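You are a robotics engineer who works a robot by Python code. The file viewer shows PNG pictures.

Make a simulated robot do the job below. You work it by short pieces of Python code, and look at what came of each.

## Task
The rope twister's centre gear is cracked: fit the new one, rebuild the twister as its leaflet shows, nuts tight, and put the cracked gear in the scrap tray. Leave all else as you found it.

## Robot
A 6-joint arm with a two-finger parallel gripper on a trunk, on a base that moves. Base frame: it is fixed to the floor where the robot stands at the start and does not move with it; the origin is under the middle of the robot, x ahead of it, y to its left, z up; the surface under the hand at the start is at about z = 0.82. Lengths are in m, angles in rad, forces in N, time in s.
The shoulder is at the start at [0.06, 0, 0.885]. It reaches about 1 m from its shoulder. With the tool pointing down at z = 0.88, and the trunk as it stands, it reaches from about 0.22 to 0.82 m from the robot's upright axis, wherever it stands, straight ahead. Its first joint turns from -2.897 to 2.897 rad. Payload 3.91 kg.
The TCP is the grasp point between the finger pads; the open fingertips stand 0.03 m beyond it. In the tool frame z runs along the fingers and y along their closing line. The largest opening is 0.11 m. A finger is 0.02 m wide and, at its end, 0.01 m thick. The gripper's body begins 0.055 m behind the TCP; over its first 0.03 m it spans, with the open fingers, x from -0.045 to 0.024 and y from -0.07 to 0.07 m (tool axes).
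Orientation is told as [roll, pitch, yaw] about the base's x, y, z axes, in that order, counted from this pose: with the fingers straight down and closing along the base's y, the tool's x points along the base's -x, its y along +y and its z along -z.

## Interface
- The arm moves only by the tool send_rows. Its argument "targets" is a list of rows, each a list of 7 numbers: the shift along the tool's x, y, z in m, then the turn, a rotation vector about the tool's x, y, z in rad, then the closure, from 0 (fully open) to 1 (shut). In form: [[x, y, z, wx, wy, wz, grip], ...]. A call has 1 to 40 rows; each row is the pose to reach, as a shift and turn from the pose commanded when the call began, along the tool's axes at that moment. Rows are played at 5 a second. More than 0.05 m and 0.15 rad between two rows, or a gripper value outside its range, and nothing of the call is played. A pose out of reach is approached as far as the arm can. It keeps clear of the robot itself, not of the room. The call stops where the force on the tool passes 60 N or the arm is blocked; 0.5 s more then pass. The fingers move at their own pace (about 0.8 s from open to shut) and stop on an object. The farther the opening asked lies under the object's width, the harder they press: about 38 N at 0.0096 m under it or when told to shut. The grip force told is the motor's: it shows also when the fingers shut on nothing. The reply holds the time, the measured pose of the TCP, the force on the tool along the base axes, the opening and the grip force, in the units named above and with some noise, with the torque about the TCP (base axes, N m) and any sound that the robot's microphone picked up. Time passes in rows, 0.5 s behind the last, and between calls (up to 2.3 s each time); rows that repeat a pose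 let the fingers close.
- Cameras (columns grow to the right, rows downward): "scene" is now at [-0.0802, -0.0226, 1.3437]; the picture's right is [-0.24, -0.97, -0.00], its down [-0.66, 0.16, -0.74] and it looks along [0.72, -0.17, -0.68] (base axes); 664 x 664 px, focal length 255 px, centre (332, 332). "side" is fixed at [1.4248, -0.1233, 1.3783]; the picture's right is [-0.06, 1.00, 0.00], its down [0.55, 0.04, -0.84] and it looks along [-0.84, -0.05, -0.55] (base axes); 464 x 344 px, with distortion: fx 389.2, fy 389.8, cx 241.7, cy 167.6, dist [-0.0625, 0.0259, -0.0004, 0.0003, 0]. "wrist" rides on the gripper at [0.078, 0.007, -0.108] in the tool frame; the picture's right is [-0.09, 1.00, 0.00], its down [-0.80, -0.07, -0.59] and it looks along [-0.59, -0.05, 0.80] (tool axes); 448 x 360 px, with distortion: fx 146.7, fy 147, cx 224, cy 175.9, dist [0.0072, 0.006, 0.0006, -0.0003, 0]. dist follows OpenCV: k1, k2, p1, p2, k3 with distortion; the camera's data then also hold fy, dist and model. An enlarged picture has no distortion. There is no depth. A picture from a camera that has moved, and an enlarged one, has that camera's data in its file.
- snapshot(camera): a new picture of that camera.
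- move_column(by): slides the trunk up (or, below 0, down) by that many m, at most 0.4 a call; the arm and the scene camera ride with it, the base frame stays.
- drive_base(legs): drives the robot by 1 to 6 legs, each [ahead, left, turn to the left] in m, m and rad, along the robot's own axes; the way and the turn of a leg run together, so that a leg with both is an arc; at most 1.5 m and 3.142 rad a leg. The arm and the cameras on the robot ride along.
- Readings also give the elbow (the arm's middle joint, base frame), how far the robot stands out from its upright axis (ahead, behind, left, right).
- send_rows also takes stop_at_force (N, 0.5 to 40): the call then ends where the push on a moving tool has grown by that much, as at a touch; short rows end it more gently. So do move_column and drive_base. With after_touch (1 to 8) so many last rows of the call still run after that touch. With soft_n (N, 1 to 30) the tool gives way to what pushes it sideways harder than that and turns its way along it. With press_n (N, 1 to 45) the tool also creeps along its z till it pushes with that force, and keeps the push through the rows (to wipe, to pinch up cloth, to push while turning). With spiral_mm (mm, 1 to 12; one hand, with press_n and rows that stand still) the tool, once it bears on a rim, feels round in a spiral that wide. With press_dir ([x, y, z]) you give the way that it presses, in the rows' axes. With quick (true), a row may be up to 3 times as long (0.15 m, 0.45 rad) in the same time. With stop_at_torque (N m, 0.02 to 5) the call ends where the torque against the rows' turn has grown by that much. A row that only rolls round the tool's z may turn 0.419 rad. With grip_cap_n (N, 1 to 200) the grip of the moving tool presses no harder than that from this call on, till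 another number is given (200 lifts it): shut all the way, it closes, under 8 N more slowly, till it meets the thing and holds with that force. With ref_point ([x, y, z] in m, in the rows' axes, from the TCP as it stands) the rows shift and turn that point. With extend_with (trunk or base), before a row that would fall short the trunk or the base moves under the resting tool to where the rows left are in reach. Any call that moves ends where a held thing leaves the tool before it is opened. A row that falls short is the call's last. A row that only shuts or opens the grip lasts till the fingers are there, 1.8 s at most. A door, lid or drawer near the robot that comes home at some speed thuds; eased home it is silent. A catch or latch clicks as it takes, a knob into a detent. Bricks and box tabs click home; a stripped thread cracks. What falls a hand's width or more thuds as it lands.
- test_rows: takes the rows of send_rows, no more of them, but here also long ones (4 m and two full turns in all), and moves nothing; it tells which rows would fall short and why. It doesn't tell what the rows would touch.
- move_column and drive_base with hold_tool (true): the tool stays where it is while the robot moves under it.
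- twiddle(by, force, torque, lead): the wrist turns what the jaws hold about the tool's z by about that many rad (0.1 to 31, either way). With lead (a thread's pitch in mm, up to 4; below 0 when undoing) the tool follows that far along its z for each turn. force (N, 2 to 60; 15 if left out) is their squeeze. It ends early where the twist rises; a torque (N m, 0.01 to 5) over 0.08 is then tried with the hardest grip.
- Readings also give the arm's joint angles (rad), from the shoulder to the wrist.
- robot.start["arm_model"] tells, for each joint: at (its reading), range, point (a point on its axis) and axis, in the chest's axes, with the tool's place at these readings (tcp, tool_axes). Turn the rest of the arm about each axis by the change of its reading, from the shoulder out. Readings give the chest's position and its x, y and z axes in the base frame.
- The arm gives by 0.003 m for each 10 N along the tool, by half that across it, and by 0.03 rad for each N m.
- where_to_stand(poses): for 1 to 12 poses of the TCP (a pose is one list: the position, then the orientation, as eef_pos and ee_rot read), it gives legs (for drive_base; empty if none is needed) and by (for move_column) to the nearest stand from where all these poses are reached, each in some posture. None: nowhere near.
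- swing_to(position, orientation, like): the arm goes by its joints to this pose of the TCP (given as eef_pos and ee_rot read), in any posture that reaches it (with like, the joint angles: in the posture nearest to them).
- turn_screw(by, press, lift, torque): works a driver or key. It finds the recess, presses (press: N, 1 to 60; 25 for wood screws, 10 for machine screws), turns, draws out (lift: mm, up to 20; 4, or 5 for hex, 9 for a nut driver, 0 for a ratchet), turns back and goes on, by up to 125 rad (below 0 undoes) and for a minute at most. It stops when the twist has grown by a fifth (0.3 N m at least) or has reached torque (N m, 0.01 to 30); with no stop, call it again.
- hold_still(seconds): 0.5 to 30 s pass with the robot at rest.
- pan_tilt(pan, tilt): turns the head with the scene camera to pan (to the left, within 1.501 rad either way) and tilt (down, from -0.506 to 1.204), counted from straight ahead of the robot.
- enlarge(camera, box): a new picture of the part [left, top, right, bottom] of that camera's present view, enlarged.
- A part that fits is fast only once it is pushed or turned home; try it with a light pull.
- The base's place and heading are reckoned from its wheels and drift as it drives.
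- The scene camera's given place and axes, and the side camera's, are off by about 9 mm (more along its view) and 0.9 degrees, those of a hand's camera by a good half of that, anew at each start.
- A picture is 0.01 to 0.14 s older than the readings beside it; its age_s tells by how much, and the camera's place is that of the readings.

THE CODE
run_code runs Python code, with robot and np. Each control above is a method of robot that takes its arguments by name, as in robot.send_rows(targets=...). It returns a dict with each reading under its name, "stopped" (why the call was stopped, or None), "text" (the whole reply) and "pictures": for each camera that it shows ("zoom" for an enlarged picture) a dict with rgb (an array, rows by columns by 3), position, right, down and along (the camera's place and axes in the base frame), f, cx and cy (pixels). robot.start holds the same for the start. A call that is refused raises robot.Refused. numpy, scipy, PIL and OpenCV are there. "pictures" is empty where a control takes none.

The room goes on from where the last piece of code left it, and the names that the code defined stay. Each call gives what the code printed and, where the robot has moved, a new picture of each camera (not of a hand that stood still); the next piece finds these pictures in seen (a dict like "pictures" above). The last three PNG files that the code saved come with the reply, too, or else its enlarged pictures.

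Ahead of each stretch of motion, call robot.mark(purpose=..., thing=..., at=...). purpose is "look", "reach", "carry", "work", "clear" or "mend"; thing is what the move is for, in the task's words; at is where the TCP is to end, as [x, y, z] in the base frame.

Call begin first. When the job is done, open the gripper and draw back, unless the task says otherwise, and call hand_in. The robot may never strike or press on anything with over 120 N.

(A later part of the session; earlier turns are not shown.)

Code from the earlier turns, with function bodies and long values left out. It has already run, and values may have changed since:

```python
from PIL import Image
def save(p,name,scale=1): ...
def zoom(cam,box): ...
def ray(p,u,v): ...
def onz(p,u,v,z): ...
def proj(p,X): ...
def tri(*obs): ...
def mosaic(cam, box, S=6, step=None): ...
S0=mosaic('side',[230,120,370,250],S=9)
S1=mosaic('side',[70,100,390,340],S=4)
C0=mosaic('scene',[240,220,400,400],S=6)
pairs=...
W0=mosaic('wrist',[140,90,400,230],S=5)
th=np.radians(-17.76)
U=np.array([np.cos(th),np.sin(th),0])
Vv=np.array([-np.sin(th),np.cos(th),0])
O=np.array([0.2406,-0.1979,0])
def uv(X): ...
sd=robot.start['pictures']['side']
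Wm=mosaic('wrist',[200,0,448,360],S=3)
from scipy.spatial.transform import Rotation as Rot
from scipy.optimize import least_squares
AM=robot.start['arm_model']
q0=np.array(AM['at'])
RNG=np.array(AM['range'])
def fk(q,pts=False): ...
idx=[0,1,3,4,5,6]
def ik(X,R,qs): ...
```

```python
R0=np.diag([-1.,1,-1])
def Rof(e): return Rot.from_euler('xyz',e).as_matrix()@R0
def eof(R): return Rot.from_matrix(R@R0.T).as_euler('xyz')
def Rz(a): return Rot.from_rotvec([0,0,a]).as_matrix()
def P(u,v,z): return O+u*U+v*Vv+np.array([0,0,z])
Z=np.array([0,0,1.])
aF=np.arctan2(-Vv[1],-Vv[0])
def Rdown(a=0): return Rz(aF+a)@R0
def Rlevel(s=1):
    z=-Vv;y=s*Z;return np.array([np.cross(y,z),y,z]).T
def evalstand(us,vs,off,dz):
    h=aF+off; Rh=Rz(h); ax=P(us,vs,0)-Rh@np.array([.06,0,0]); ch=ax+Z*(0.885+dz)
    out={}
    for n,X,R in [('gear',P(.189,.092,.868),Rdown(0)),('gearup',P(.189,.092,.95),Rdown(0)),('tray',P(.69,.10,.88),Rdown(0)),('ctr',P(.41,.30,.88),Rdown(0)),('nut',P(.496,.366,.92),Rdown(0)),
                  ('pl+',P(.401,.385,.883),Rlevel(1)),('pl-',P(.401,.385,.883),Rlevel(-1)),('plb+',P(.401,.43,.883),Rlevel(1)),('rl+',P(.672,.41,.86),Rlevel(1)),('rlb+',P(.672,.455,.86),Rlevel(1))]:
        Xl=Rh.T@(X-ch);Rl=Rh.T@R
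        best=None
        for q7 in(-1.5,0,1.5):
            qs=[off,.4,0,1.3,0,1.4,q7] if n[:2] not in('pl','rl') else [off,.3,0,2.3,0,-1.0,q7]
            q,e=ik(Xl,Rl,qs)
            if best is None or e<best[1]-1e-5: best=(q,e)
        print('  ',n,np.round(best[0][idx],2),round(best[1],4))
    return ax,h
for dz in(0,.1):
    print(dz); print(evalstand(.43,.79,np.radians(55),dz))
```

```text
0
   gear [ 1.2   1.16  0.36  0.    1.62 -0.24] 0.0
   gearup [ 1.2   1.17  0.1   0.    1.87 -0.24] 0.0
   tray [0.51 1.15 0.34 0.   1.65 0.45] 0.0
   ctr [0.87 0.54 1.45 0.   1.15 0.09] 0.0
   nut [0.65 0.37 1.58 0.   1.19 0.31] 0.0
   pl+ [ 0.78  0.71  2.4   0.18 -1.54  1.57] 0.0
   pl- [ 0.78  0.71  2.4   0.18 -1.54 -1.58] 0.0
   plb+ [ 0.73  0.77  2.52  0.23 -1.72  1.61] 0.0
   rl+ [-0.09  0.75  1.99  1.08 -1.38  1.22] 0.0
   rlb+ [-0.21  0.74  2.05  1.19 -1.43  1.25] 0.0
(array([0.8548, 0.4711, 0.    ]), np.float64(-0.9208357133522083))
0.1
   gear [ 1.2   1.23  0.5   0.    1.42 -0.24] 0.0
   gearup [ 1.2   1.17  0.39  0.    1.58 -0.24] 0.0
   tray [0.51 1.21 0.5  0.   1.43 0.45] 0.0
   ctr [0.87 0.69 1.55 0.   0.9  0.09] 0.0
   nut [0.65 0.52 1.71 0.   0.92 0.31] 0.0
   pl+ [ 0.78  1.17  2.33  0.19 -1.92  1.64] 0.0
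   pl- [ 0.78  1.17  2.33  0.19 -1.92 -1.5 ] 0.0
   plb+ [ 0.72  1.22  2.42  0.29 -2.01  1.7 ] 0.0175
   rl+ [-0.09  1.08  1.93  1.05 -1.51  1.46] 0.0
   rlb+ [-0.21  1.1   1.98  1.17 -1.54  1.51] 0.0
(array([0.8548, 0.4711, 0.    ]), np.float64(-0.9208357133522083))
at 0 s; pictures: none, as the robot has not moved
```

```python
def rowsfor(X0,Rc,poses):
    return [[*map(float,Rc.T@(X-X0)),*map(float,Rot.from_matrix(Rc.T@R).as_rotvec()),float(g)] for X,R,g in poses]
def interp(X0,Ra,X1,Rb,n):
    rv=Rot.from_matrix(Rb@Ra.T).as_rotvec()
    return [(X0+(X1-X0)*s,Rot.from_rotvec(rv*s).as_matrix()@Ra) for s in np.arange(1,n+1)/n]
Xs=np.array(robot.start['eef_pos']);Rs=Rof(robot.start['ee_rot'])
def teststand(us,vs,off,seqs):
    h=aF+off; Rh=Rz(h); ax=P(us,vs,0)-Rh@np.array([.06,0,0])
    for name,seq in seqs.items():
        poses=[];a,b=Xs,Rs
        for X,R in seq:
            Xl=Rh.T@(X-ax);Rl=Rh.T@R
            poses+=[(x,r,0) for x,r in interp(a,b,Xl,Rl,4)];a,b=Xl,Rl
        try: print(name,robot.test_rows(targets=rowsfor(Xs,Rs,poses))['text'])
        except robot.Refused as e: print(name,'refused',e)
seqs={'gear':[(P(.3,.2,1.0),Rdown(0)),(P(.189,.092,.94),Rdown(0)),(P(.189,.092,.868),Rdown(0))],
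'tray':[(P(.5,.2,1.0),Rdown(0)),(P(.69,.10,.94),Rdown(0)),(P(.69,.1,.87),Rdown(0))],
'plate+':[(P(.4,.4,1.0),Rdown(0)),(P(.401,.44,.95),Rlevel(1)),(P(.401,.44,.883),Rlevel(1)),(P(.401,.385,.883),Rlevel(1)),(P(.401,.385,.95),Rlevel(1)),(P(.672,.41,.95),Rlevel(1)),(P(.672,.41,.86),Rlevel(1)),(P(.672,.46,.86),Rlevel(1))],
'plate-':[(P(.4,.4,1.0),Rdown(0)),(P(.401,.44,.95),Rlevel(-1)),(P(.401,.44,.883),Rlevel(-1)),(P(.401,.385,.883),Rlevel(-1)),(P(.401,.385,.95),Rlevel(-1)),(P(.672,.41,.95),Rlevel(-1)),(P(.672,.41,.86),Rlevel(-1)),(P(.672,.46,.86),Rlevel(-1))]}
teststand(.43,.80,np.radians(55),seqs)
```

```text
gear every row is in reach
tray every row is in reach
plate+ would fall short: row 21, 22, 23, 24, 25, 26, 27, 28, 29, 30, 31, 32 (row 21: joint 4 at its end (1 is at the shoulder); short by 0.024 m and 0.0 rad; another posture of the arm reaches the last pose; with extend_with the robot looks for a place from which the rows are in reach)
plate- would fall short: row 7, 8, 9, 10, 11, 12, 13, 14, 15, 16, 17, 18, 19, 20, 21, 22 (row 7: joint 4 at its end (1 is at the shoulder); short by 0.003 m and 0.07 rad; another posture of the arm reaches the last pose; with extend_with the robot looks for a place from which the rows are in reach)
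at 0 s; pictures: scene, wrist, side
```

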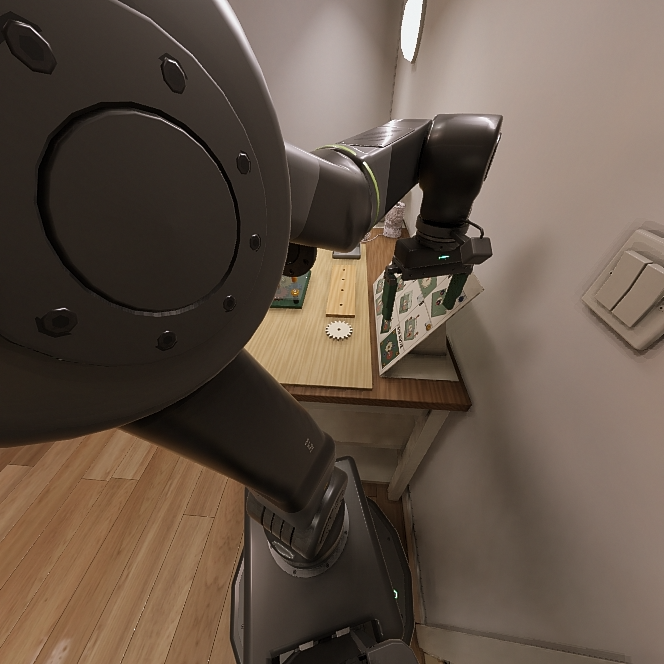

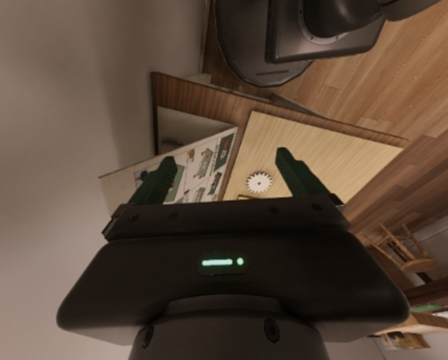

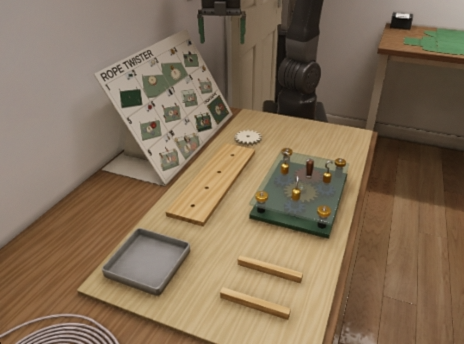

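```python
off=np.radians(55); h=aF+off
ax=P(.42,.795,0)-Rz(h)@np.array([.06,0,0])
p1=P(-.31,.60,0); d=(ax-p1)[:2]
Vm=np.array([[np.sin(h),-(1-np.cos(h))],[1-np.cos(h),np.sin(h)]])/h
tw=np.linalg.solve(Vm,d)
legs=[[float(p1[0]),float(p1[1]),0.],[float(tw[0]),float(tw[1]),float(h)]]
print(legs,ax,h)
end=ax+Rz(h)@np.array([.2487,-.2589,1.077])
robot.mark(purpose='reach',thing='rope twister',at=[float(x) for x in end])
r=robot.drive_base(legs=legs); print(r['text'])
r=robot.pan_tilt(pan=-0.85,tilt=0.70); print(r['text'])
```

```text
[[0.12839211263845837, 0.46806500659858963, 0.0], [0.6619146283287041, 0.34078253517197515, -0.9208357133522083]] [0.8468 0.4789 0.    ] -0.9208357133522083
time_s: 6.6
eef_pos: [0.7892, 0.1348, 1.0775]
ee_rot: [0.001, -0.001, -0.899]
force: [0.3, -0.3, -1.0]
torque: [0.03, 0.01, -0.01]
width: 0.1099
grasp_force: 0.1
joint angles: [0.735, 0.002, 0.0, 1.522, 0.0, 1.618, -0.735]
elbow: [0.8782, 0.4933, 1.3169]
trunk travel left (down, up): [-0.3, 0.24]
robot x, y, heading: [0.8356, 0.489, -0.901]
stands out: [0.339, 0.28, 0.28, 0.329]
chest position: [0.8373, 0.4904, 0.8842]
chest axes: [[0.6227, -0.7825, 0.0003], [0.7825, 0.6227, 0.0005], [-0.0006, -0.0001, 1.0]]
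head pan, tilt: [-0.239, 0.744]
cut short: leg 2
time_s: 8.0
eef_pos: [0.7893, 0.1348, 1.0775]
ee_rot: [0.001, -0.001, -0.899]
force: [-0.3, 0.2, 0.1]
torque: [0.02, 0.0, 0.01]
width: 0.1099
grasp_force: 0.1
joint angles: [0.735, 0.002, 0.0, 1.522, 0.0, 1.618, -0.735]
elbow: [0.8782, 0.4933, 1.3169]
trunk travel left (down, up): [-0.3, 0.24]
robot x, y, heading: [0.8355, 0.489, -0.901]
stands out: [0.339, 0.28, 0.28, 0.329]
chest position: [0.8374, 0.4903, 0.8842]
chest axes: [[0.6227, -0.7824, 0.0001], [0.7824, 0.6227, 0.0005], [-0.0005, -0.0002, 1.0]]
head pan, tilt: [-0.85, 0.702]
at 8 s; pictures: scene, wrist, side
```

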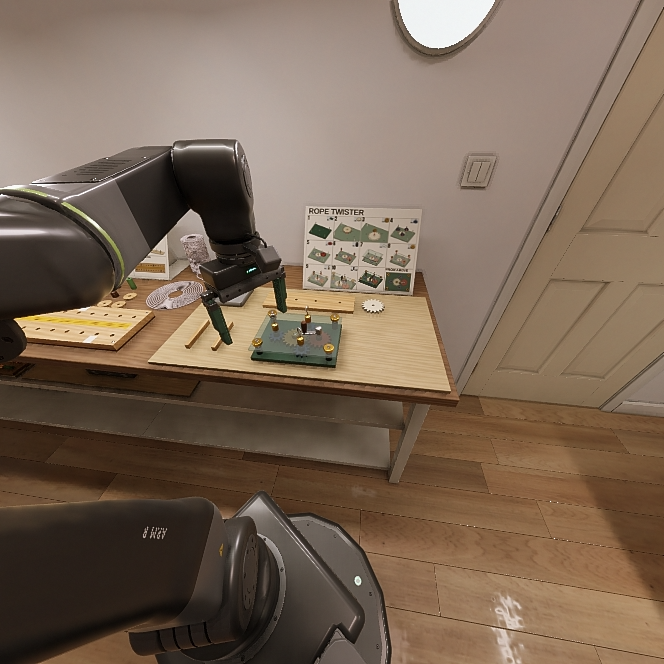

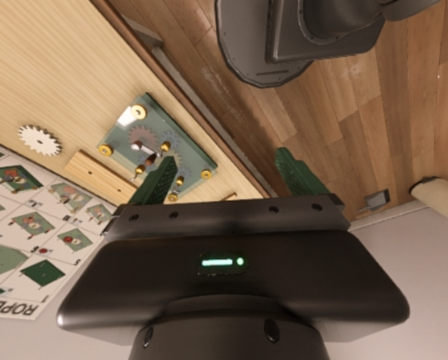

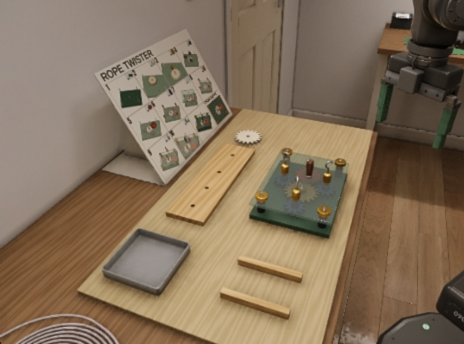

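```python
LAST=r
def state():
    return np.array(LAST['eef_pos']),Rof(LAST['ee_rot'])
C1=mosaic('scene',[235,285,355,375],S=11); save(C1,'a.png')
C1w=mosaic('scene',[140,195,470,400],S=4); save(C1w,'b.png')
W1=mosaic('wrist',[10,80,230,210],S=6); save(W1,'c.png')
S2=mosaic('side',[365,60,464,160],S=9)
ST1=state()
```

```text
at 8 s; pictures: a.png, b.png, c.png
```

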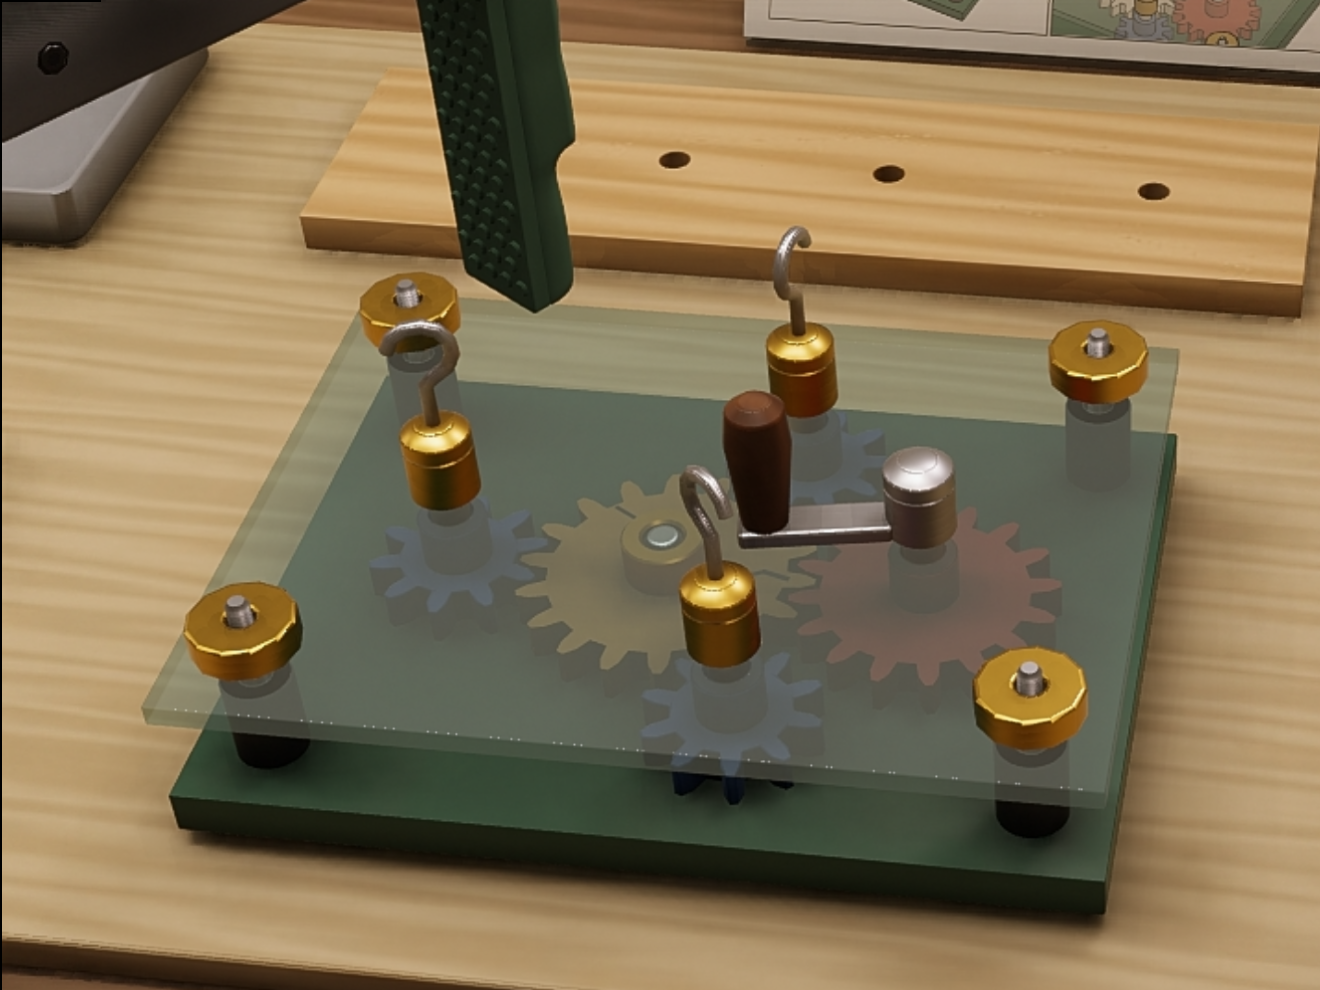

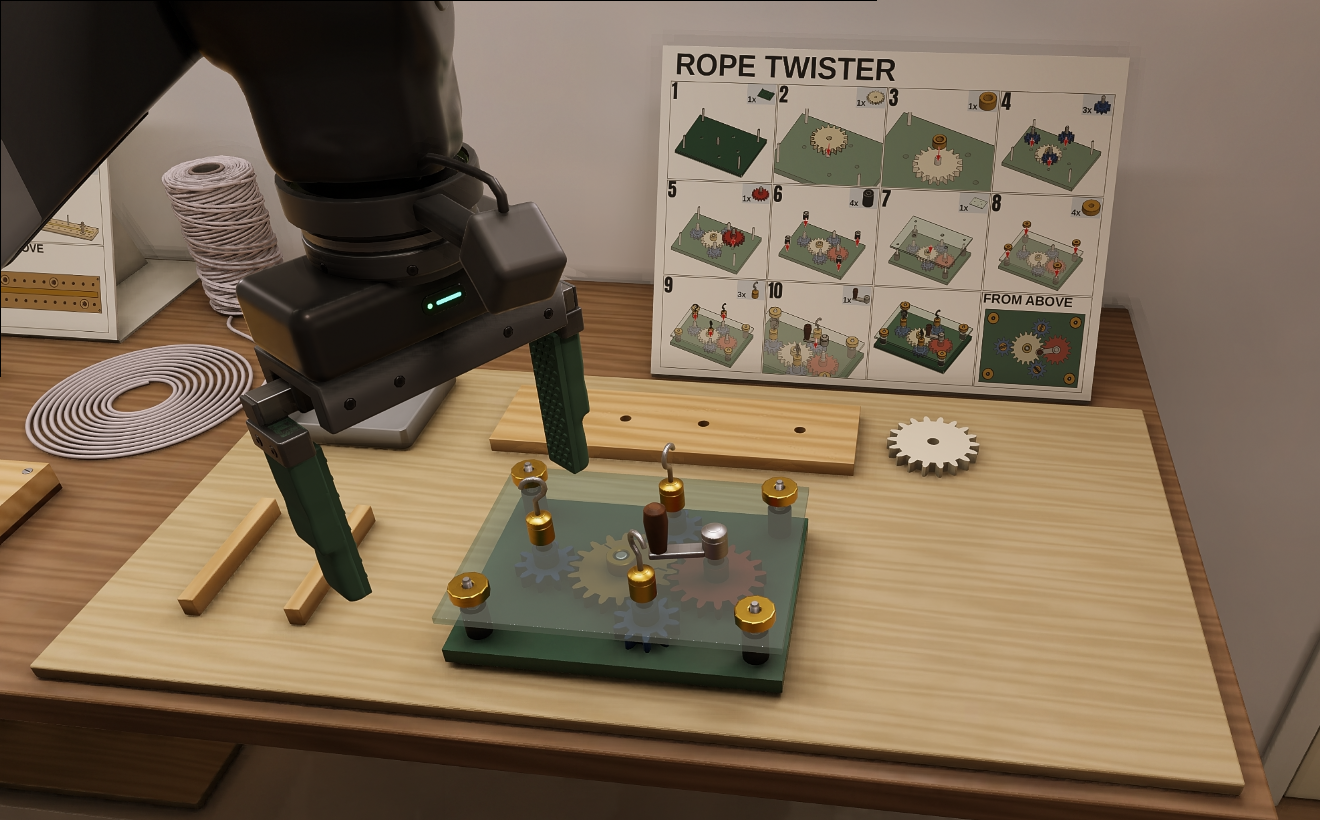

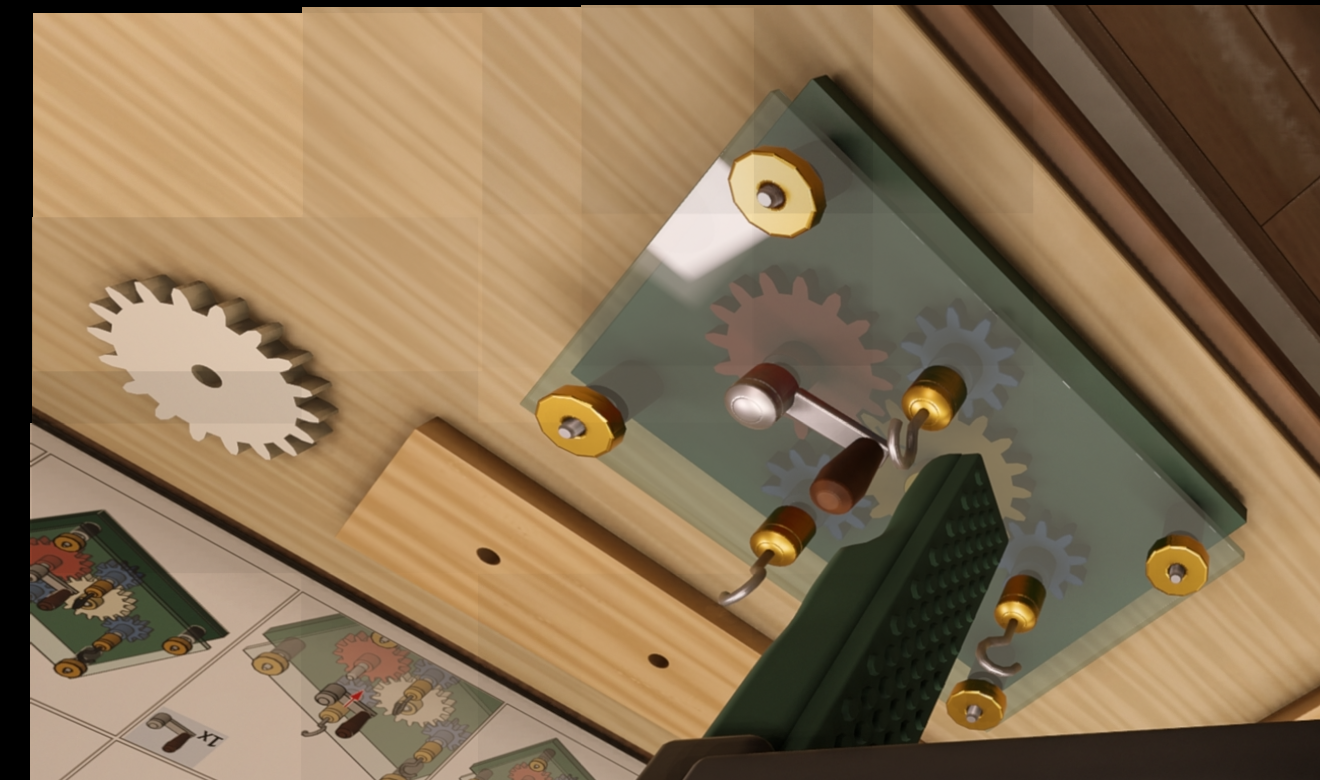

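```python
L1=mosaic('scene',[300,203,425,298],S=13); im=L1['rgb'].astype(float)*1.4; save(np.clip(im,0,255).astype(np.uint8),'a.png')
def bright(p,g=0.6): 
    a=p['rgb'] if isinstance(p,dict) else p
    return (255*(a/255.)**g).astype(np.uint8)
save(bright(S2),'b.png')
WF=mosaic('wrist',[110,135,340,215],S=6); save(bright(WF),'c.png')
```

```text
at 8 s; pictures: a.png, b.png, c.png
```

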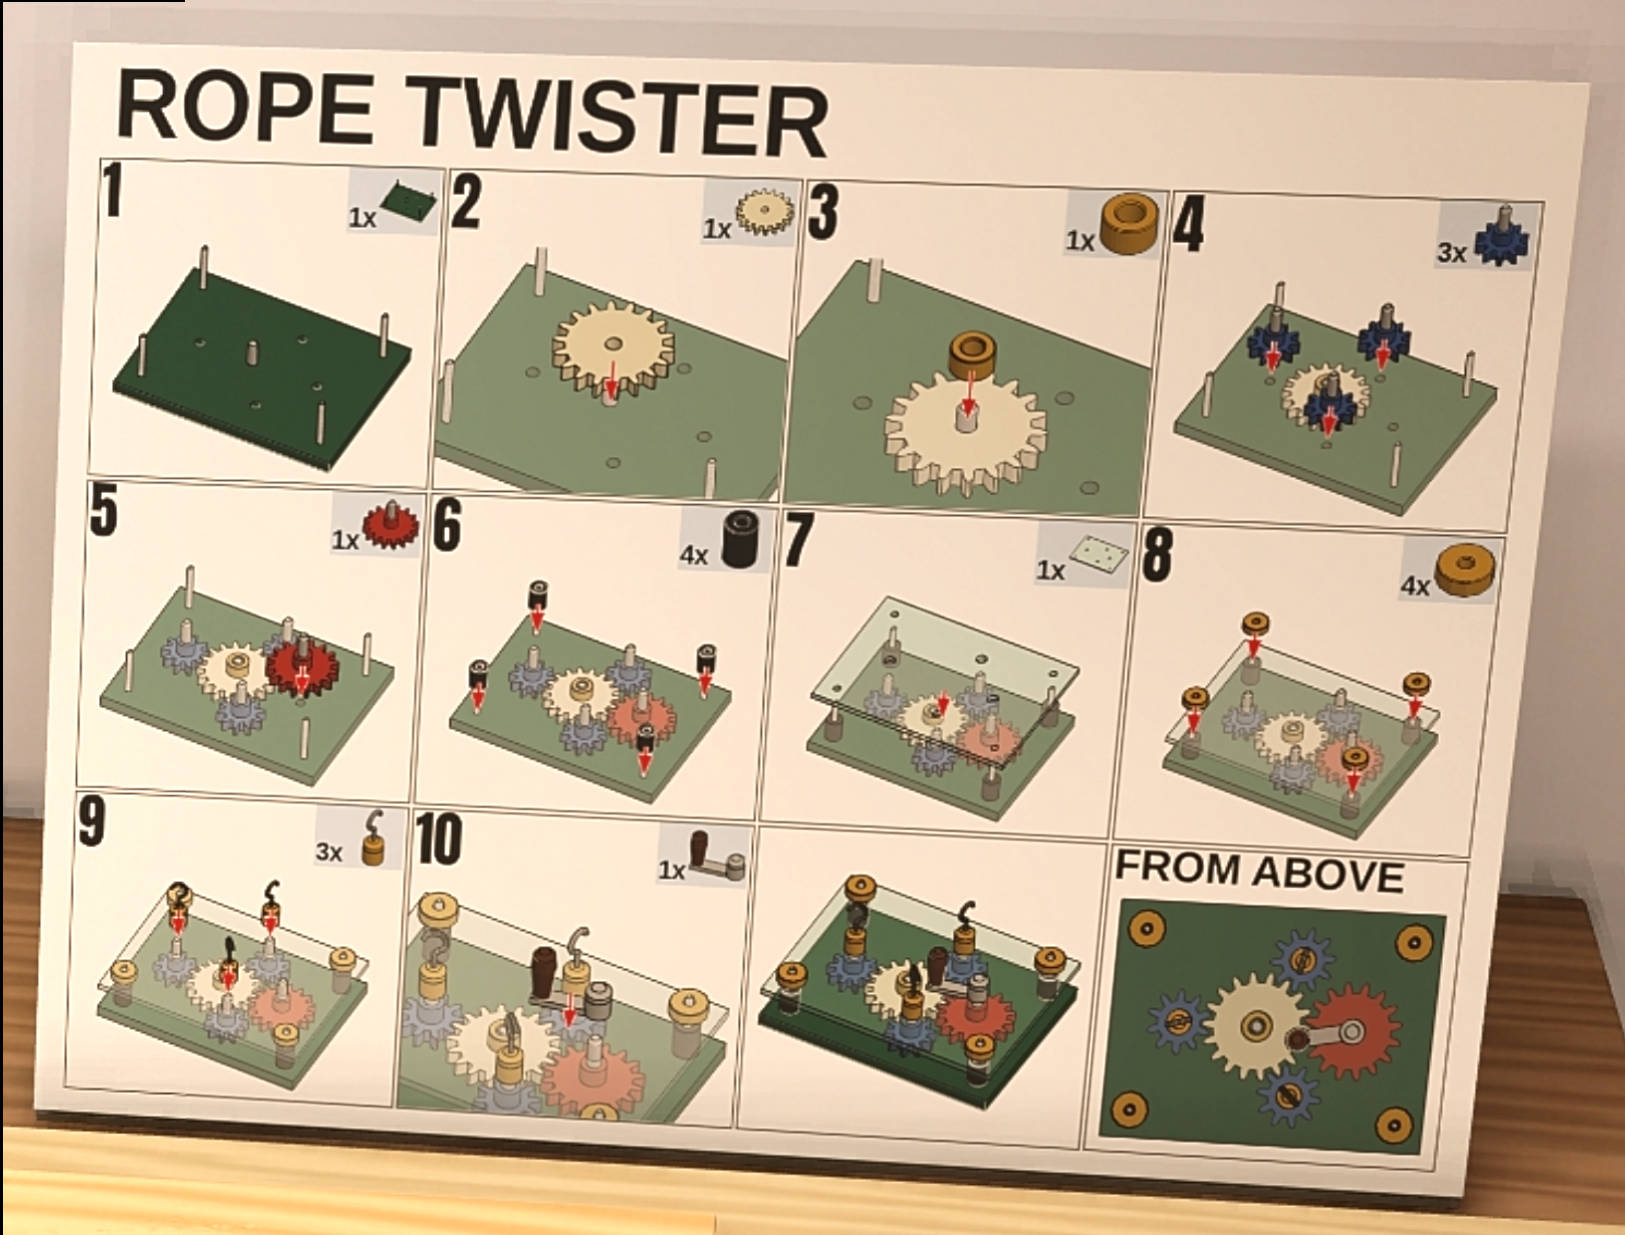

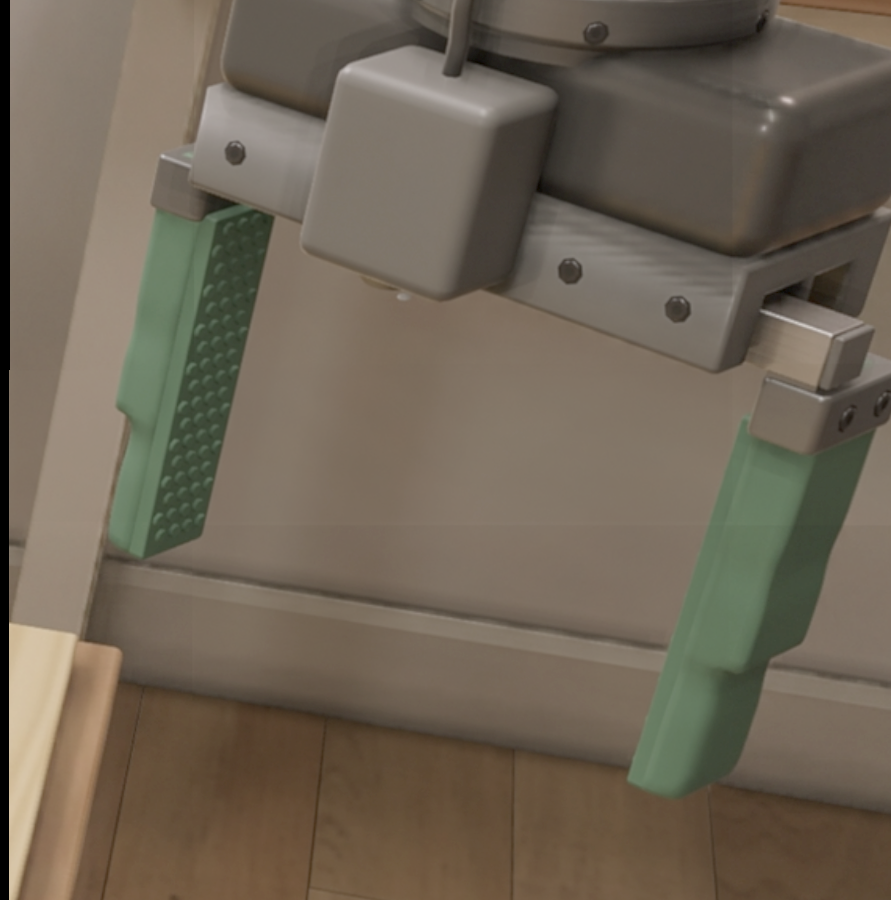

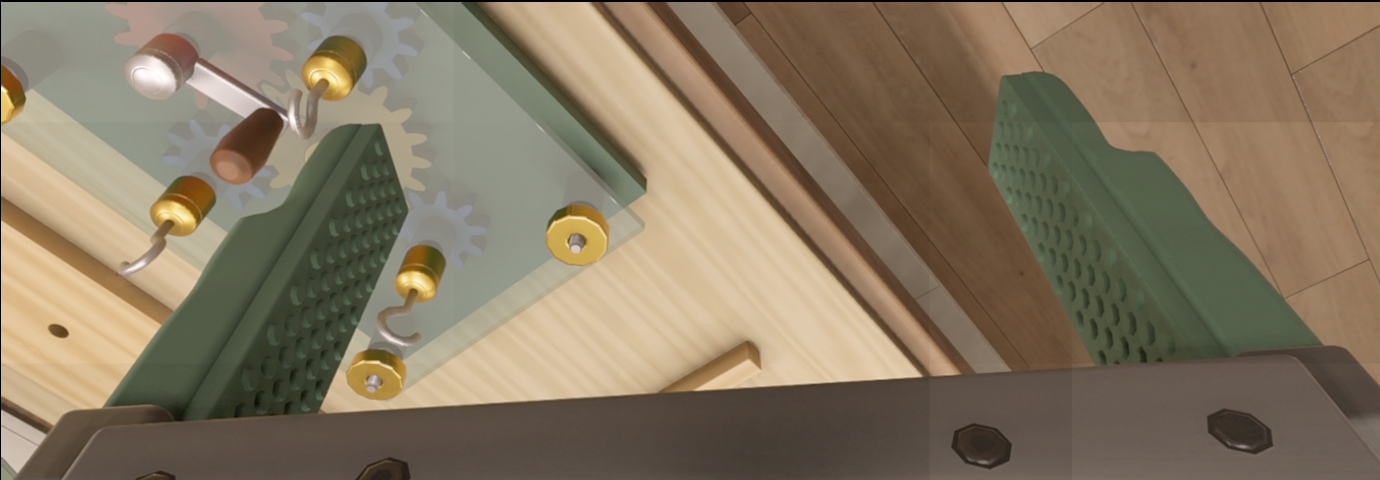

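```python
from PIL import ImageDraw
def tag(p,cam,st=None,w=None):
    p['cam']=cam; p['st']=st or state(); p['w']=w if w is not None else LAST['width']; return p
for p in (S0,S1,S2): tag(p,'side',ST1)
for p in (C1,C1w): tag(p,'scene',ST1)
for p in (W1,WF): tag(p,'wrist',ST1)
OBS=[]
def ob(p,d,sig=1.5):
    for k,(u,v) in d.items(): OBS.append((p,k,u,v,sig))
ob(S0,dict(s1=(514,259),s2=(286,653),s3=(852,786),s4=(999,353),b1=(456,359),b2=(172,848),b3=(897,1034),b4=(1061,482),gear=(162,146),post=(646,603),h1=(22,316)))
ob(S1,dict(h2=(597,288),h3=(546,351),h4=(490,422),mat1=(690,36),mat3=(1213,122)),1.0)
ob(C1,dict(s1=(1098,333),s2=(405,284),s3=(236,602),s4=(1030,668),b1=(1176,435),b3=(169,796),b4=(1105,881),post=(662,535),h1=(1154,191),h2=(889,174),h3=(675,160)))
ob(C1w,dict(gear=(933,441),mat1=(1141,410),mat3=(1243,787)),1.0)
ob(W1,dict(s1=(565,432),s2=(972,716),s3=(1176,577),s4=(764,199),b1=(572,375),b3=(1246,521),b4=(813,78),gear=(207,376),h1=(488,556),h2=(658,661)))
ob(WF,{'F+-':(381,124),'F--':(409,208),'F++':(1003,75),'F-+':(988,165),'K1+':(982,446),'K2+':(1240,431)},2)
ob(S2,{'F+-':(143,558),'F--':(201,538),'F++':(628,781),'K2-':(235,152),'K1+':(570,270),'K2+':(678,309)},2)
ob(C1w,{'K2+':(349,404),'K1+':(399,381),'K1-':(508,331),'K2-':(548,313)},1.0)
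ob(C1,{'F+-':(535,312),'F--':(465,272)},3)
CAL={'side':np.zeros(6),'scene':np.zeros(6),'wrist':np.zeros(6)}; TP=np.array([.0095,.03,0.0,.024,.03,.052,-.063]); PT={}
def cor(p,cal=None):
    c=(cal or CAL)[p['cam']]; q={k:v for k,v in p.items()}
    if p['cam']=='wrist':
        Rt=p['st'][1]; dp=Rt@c[:3]; dR=Rot.from_rotvec(Rt@c[3:]).as_matrix()
    else: dp=c[:3]; dR=Rot.from_rotvec(c[3:]).as_matrix()
    q['position']=np.array(p['position'])+dp
    for k in('right','down','along'): q[k]=dR@np.array(p[k])
    return q
def toolpt(k,p,tp):
    s=lambda c:1 if c=='+' else -1
    if k[0]=='F': x=np.array([s(k[1])*tp[0],s(k[2])*(p['w']/2+tp[2]),tp[1]])
    else: x=np.array([tp[3],s(k[2])*tp[3+int(k[1])],tp[6]])
    return p['st'][0]+p['st'][1]@x
EXTRA=[]
def ba(verbose=True):
    global CAL,TP,PT
    names=sorted({k for _,k,*_ in OBS if k[0] not in'FK'})
    for k in names:
        if k not in PT:
            o=[(cor(p),u,v) for p,kk,u,v,s in OBS if kk==k]
            PT[k]=tri(*o)[0] if len(o)>1 else onz(*o[0],.85)
    def un(x): return {'side':x[:6],'scene':x[6:12],'wrist':x[12:18]},x[18:25],{k:x[25+3*i:28+3*i] for i,k in enumerate(names)}
    def f(x,det=False):
        cal,tp,pt=un(x);r=[];cc={}
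        for p,k,u,v,s in OBS:
            if id(p) not in cc: cc[id(p)]=cor(p,cal)
            X=toolpt(k,p,tp) if k[0] in'FK' else pt[k]
            r+=list((proj(cc[id(p)],X)-[u,v])/s)
        if det: return np.array(r).reshape(-1,2)
        r+=list(cal['side']/[.04,.04,.01,.015,.015,.05])+list(cal['scene']/[.008,.008,.008,.012,.012,.012])+list(cal['wrist']/[.004,.004,.004,.007,.007,.007])
        r+=[(tp[0]-.0095)/.001,(tp[1]-.03)/.0005,(tp[2]-.0003)/.0006]
        for g in(('s1','s2','s3','s4'),('b1','b2','b3','b4'),('h1','h2','h3')):
            zz=np.array([pt[k][2] for k in g]); r+=list((zz-zz.mean())/.0002)
        r+=[(pt['h4'][2]-pt['h1'][2])/.0003]
        for e in EXTRA: r+=list(e(pt))
        return np.array(r)
    x0=np.r_[CAL['side'],CAL['scene'],CAL['wrist'],TP,np.concatenate([PT[k] for k in names])]
    s=least_squares(f,x0,loss='soft_l1',f_scale=2,x_scale=0.01)
    CAL,TP,pt=un(s.x); PT.update(pt)
    cov=np.linalg.pinv(s.jac.T@s.jac); sdv=np.sqrt(np.diag(cov))
    R_=f(s.x,True); print('rms',np.sqrt((R_**2).mean()))
    if verbose:
        for (p,k,u,v,sg),e in zip(OBS,R_):
            if np.abs(e).max()>2: print('  res',p['cam'],k,(u,v),e*sg)
        print(CAL,TP)
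        for i,k in enumerate(names): print(k,PT[k],sdv[25+3*i:28+3*i])
ba()
for a,b in(('s1','s2'),('s4','s3'),('s1','s4'),('s2','s3'),('b1','b2'),('b1','b4')): d=PT[b]-PT[a]; print(a,b,np.linalg.norm(d),np.degrees(np.arctan2(d[1],d[0])))
```

```text
rms 6.585513623414455
  res side b3 (897, 1034) [-4.028  -0.9179]
  res side h1 (22, 316) [0.7643 3.3433]
  res side h2 (597, 288) [1.1107 2.3625]
  res scene h3 (675, 160) [ 0.6019 -3.3911]
  res scene mat1 (1141, 410) [-0.5141  2.2261]
  res wrist s2 (972, 716) [0.6968 5.5463]
  res wrist s3 (1176, 577) [ 9.9376 -2.7431]
  res wrist s4 (764, 199) [ 3.5337 -5.5224]
  res wrist b3 (1246, 521) [10.843  -2.0223]
  res wrist h1 (488, 556) [-4.3345  4.2892]
  res wrist h2 (658, 661) [-3.9665  4.7926]
  res wrist F+- (381, 124) [ 5.3674 -1.758 ]
  res wrist F-+ (988, 165) [ 6.5114 -1.9184]
  res wrist K1+ (982, 446) [-8.5887  1.5058]
  res wrist K2+ (1240, 431) [-4.9348  3.0386]
  res side F-- (201, 538) [-117.159    39.2499]
  res side F++ (628, 781) [-17.1215 -13.2273]
  res side K2- (235, 152) [16.9878 -1.4563]
  res side K1+ (570, 270) [33.7263  1.0915]
  res side K2+ (678, 309) [40.285  1.353]
  res scene K2+ (349, 404) [-4.0178  0.4765]
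  res scene K1+ (399, 381) [-2.133   0.5084]
  res scene K2- (548, 313) [2.8203 0.357 ]
  res scene F+- (535, 312) [-1.374  -7.5602]
  res scene F-- (465, 272) [ 3.6776 -6.4055]
{'side': array([-0.0006,  0.0429,  0.0085, -0.0295, -0.0065,  0.0326]), 'scene': array([ 0.0175, -0.0046, -0.0006,  0.008 ,  0.0256, -0.0151]), 'wrist': array([-0.0022,  0.0015, -0.0069,  0.0138,  0.0488,  0.0087])} [ 0.0089  0.0301  0.0002  0.0126  0.0273  0.0498 -0.0586]
b1 [ 0.5701 -0.0782  0.8486] [0.0026 0.0024 0.0023]
b2 [ 0.7902 -0.1421  0.8486] [0.0016 0.0028 0.0023]
b3 [0.8429 0.0208 0.8487] [0.0012 0.0014 0.0023]
b4 [0.6238 0.0848 0.8486] [0.002  0.001  0.0023]
gear [ 0.4341 -0.1741  0.8408] [0.0043 0.0036 0.0027]
h1 [ 0.5478 -0.2062  0.8444] [0.0031 0.0036 0.0026]
h2 [ 0.6304 -0.2292  0.8444] [0.0025 0.0037 0.0026]
h3 [ 0.6971 -0.25    0.8443] [0.0021 0.0039 0.0026]
h4 [ 0.7632 -0.2707  0.8444] [0.0022 0.0041 0.0026]
mat1 [ 0.213  -0.2123  0.8261] [0.007  0.0047 0.0033]
mat3 [0.3475 0.1986 0.8213] [0.0054 0.0021 0.0031]
post [ 0.718  -0.0303  0.8722] [0.0013 0.0017 0.0021]
s1 [ 0.5975 -0.0635  0.8984] [0.0022 0.0021 0.0018]
s2 [ 0.7782 -0.1155  0.8983] [0.0012 0.0025 0.0019]
s3 [0.8193 0.0089 0.8986] [0.001  0.0014 0.0018]
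s4 [0.6387 0.0609 0.8984] [0.0017 0.0011 0.0018]
s1 s2 0.18801605386318057 -16.04875698174084
s4 s3 0.18785820199245032 -16.061883518366713
s1 s4 0.13106510560098722 71.67275911909267
s2 s3 0.13101610524822516 71.74101111545366
b1 b2 0.22917499379351325 -16.20244601972455
b1 b4 0.17161534288792105 71.7609828546238
at 8 s; pictures: none, as the robot has not moved
```

```python
OBS=[o for o in OBS if o[0] is not S2]
ob(S2,{'F--':(143,558),'F+-':(201,538),'F-+':(628,781),'K2-b':(235,152),'K1+b':(570,270),'K2+b':(678,309)},2)
def toolpt(k,p,tp):
    s=lambda c:1 if c=='+' else -1
    if k[0]=='F': x=np.array([s(k[1])*tp[0],s(k[2])*(p['w']/2+tp[2]),tp[1]])
    else: x=np.array([tp[3]*(-1 if k[-1]=='b' else 1),s(k[2])*tp[3+int(k[1])],tp[6]])
    return p['st'][0]+p['st'][1]@x
CAL={'side':np.zeros(6),'scene':np.zeros(6),'wrist':np.zeros(6)}; PT={}
ba()
for a,b in(('s1','s2'),('s4','s3'),('s1','s4'),('s2','s3'),('b1','b2'),('b1','b4')): d=PT[b]-PT[a]; print(a,b,np.linalg.norm(d),np.degrees(np.arctan2(d[1],d[0])))
```

```text
rms 0.3645548309736226
{'side': array([-0.0013,  0.0007,  0.0007, -0.0005, -0.0065,  0.0038]), 'scene': array([ 0.0021, -0.0127, -0.0099,  0.0001, -0.0067, -0.0016]), 'wrist': array([ 0.005 , -0.0012, -0.0047, -0.0028,  0.0054, -0.0008])} [ 0.0092  0.03    0.0006  0.0227  0.0252  0.0458 -0.0636]
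b1 [ 0.5814 -0.081   0.8486] [0.0022 0.0022 0.0021]
b2 [ 0.7988 -0.15    0.8486] [0.0012 0.0027 0.0021]
b3 [0.8501 0.0106 0.8486] [0.0009 0.0013 0.002 ]
b4 [0.6325 0.08   0.8486] [0.0017 0.0008 0.0021]
gear [ 0.4523 -0.1711  0.8429] [0.0036 0.0031 0.0023]
h1 [ 0.5617 -0.2059  0.8458] [0.0025 0.0033 0.0022]
h2 [ 0.6424 -0.2313  0.8458] [0.0019 0.0035 0.0022]
h3 [ 0.7087 -0.2527  0.8458] [0.0015 0.0037 0.0022]
h4 [ 0.7747 -0.2739  0.8458] [0.0016 0.0039 0.0022]
mat1 [ 0.245  -0.2006  0.8305] [0.0058 0.0038 0.0026]
mat3 [0.3725 0.1985 0.8307] [0.0044 0.0015 0.0026]
post [ 0.7253 -0.038   0.8708] [0.001  0.0017 0.0019]
s1 [ 0.6058 -0.0682  0.8966] [0.0019 0.002  0.0016]
s2 [ 0.7859 -0.1251  0.8966] [0.0009 0.0025 0.0016]
s3 [ 0.8253 -0.0019  0.8966] [0.0007 0.0014 0.0016]
s4 [0.6452 0.0552 0.8966] [0.0015 0.0009 0.0016]
s1 s2 0.18887921122261947 -17.531324831918646
s4 s3 0.18893675545966043 -17.58245533644298
s1 s4 0.1295419818731964 72.29551476535634
s2 s3 0.12937356332499234 72.26983887770702
b1 b2 0.2280384786271261 -17.608069488747844
b1 b4 0.16891314848746783 72.41070209644093
at 8 s; pictures: none, as the robot has not moved
```

```python
def setframe():
    global U,Vv,O,aF
    du=(PT['s2']-PT['s1']+PT['s3']-PT['s4']); dv=(PT['s4']-PT['s1']+PT['s3']-PT['s2'])
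    a=np.arctan2(du[1]-dv[0],du[0]+dv[1]); U=np.array([np.cos(a),np.sin(a),0]);Vv=np.array([-np.sin(a),np.cos(a),0])
    O=sum(PT[k] for k in('s1','s2','s3','s4'))/4; O[2]=0; aF=np.arctan2(-Vv[1],-Vv[0])
    print('frame',O,np.degrees(a))
setframe()
def T(*o):
    X,e=tri(*[(cor(p),u,v) for p,u,v in o]); return uv(X),e
for k in PT: print(k,uv(PT[k]))
print('hookA wire foot',T((S0,598,627),(C1,432,425),(W1,1015,619)))
print('hookB(back)',T((S0,496,398),(C1,798,333),(W1,770,550)))
print('hookC(front)',T((S0,882,478),(C1,714,577),(W1,922,412)))
print('hub top',T((C1,918,461),(W1,745,409)))
print('knob top',T((S0,723,369),(C1,753,402),(W1,829,497)))
print('plate s1 top',T((S0,464,268),(C1,1179,349),(W1,520,404)))
print('plate s3 top',T((S0,917,929),(C1,142,708),(W1,1243,558)))
print('plate s3 bot',T((S0,914,946),(C1,145,723)))
print('plate s4 top',T((S0,1078,388),(C1,1108,792),(W1,770,92)))
print('base s3 bot',T((S0,893,1070),(C1,178,827)))
print('arm end',T((S0,732,514),(C1,740,535)))
for n,p,b in(('a',S0,(440,240,1090,760)),('b',C1,(350,200,1200,760))):
    im=Image.fromarray(p['rgb']).crop(b); im=im.resize((im.width*2,im.height*2),Image.LANCZOS); im.save(n+'.png')
```

```text
frame [ 0.7155 -0.035   0.    ] -17.622126258427063
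b1 [-0.1139 -0.0845  0.8486]
b2 [ 0.1141 -0.0844  0.8486]
b3 [0.1144 0.0842 0.8486]
b4 [-0.114   0.0844  0.8486]
gear [-0.2096 -0.2094  0.8429]
h1 [-0.0949 -0.2095  0.8458]
h2 [-0.0103 -0.2093  0.8458]
h3 [ 0.0594 -0.2096  0.8458]
h4 [ 0.1288 -0.2098  0.8458]
mat1 [-0.3983 -0.3003  0.8305]
mat3 [-0.3976  0.1187  0.8307]
post [0.0102 0.0001 0.8708]
s1 [-0.0945 -0.0649  0.8966]
s2 [ 0.0943 -0.0646  0.8966]
s3 [0.0946 0.0648 0.8966]
s4 [-0.0944  0.0647  0.8966]
hookA wire foot (array([0.0659, 0.0005, 0.902 ]), [0.0003, 0.0001, 0.0002])
hookB(back) (array([-0.018 , -0.048 ,  0.9021]), [0.0001, 0.0004, 0.0004])
hookC(front) (array([-0.0177,  0.0484,  0.9023]), [0.0003, 0.0005, 0.0007])
hub top (array([-0.0578, -0.0001,  0.9021]), [0.0003, 0.0003])
knob top (array([-0.0197,  0.0076,  0.9223]), [0.0004, 0.0004, 0.0007])
plate s1 top (array([-0.1142, -0.084 ,  0.8788]), [0.0003, 0.0002, 0.0003])
plate s3 top (array([0.1141, 0.0845, 0.8786]), [0.0002, 0.0002, 0.0004])
plate s3 bot (array([0.1144, 0.0848, 0.8739]), [0.0001, 0.0001])
plate s4 top (array([-0.1143,  0.0842,  0.8784]), [0.0002, 0.0004, 0.0005])
base s3 bot (array([0.1144, 0.0846, 0.8379]), [0.0001, 0.0001])
arm end (array([-0.0144,  0.0142,  0.8852]), [0.0002, 0.0002])
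at 8 s; pictures: a.png, b.png
```

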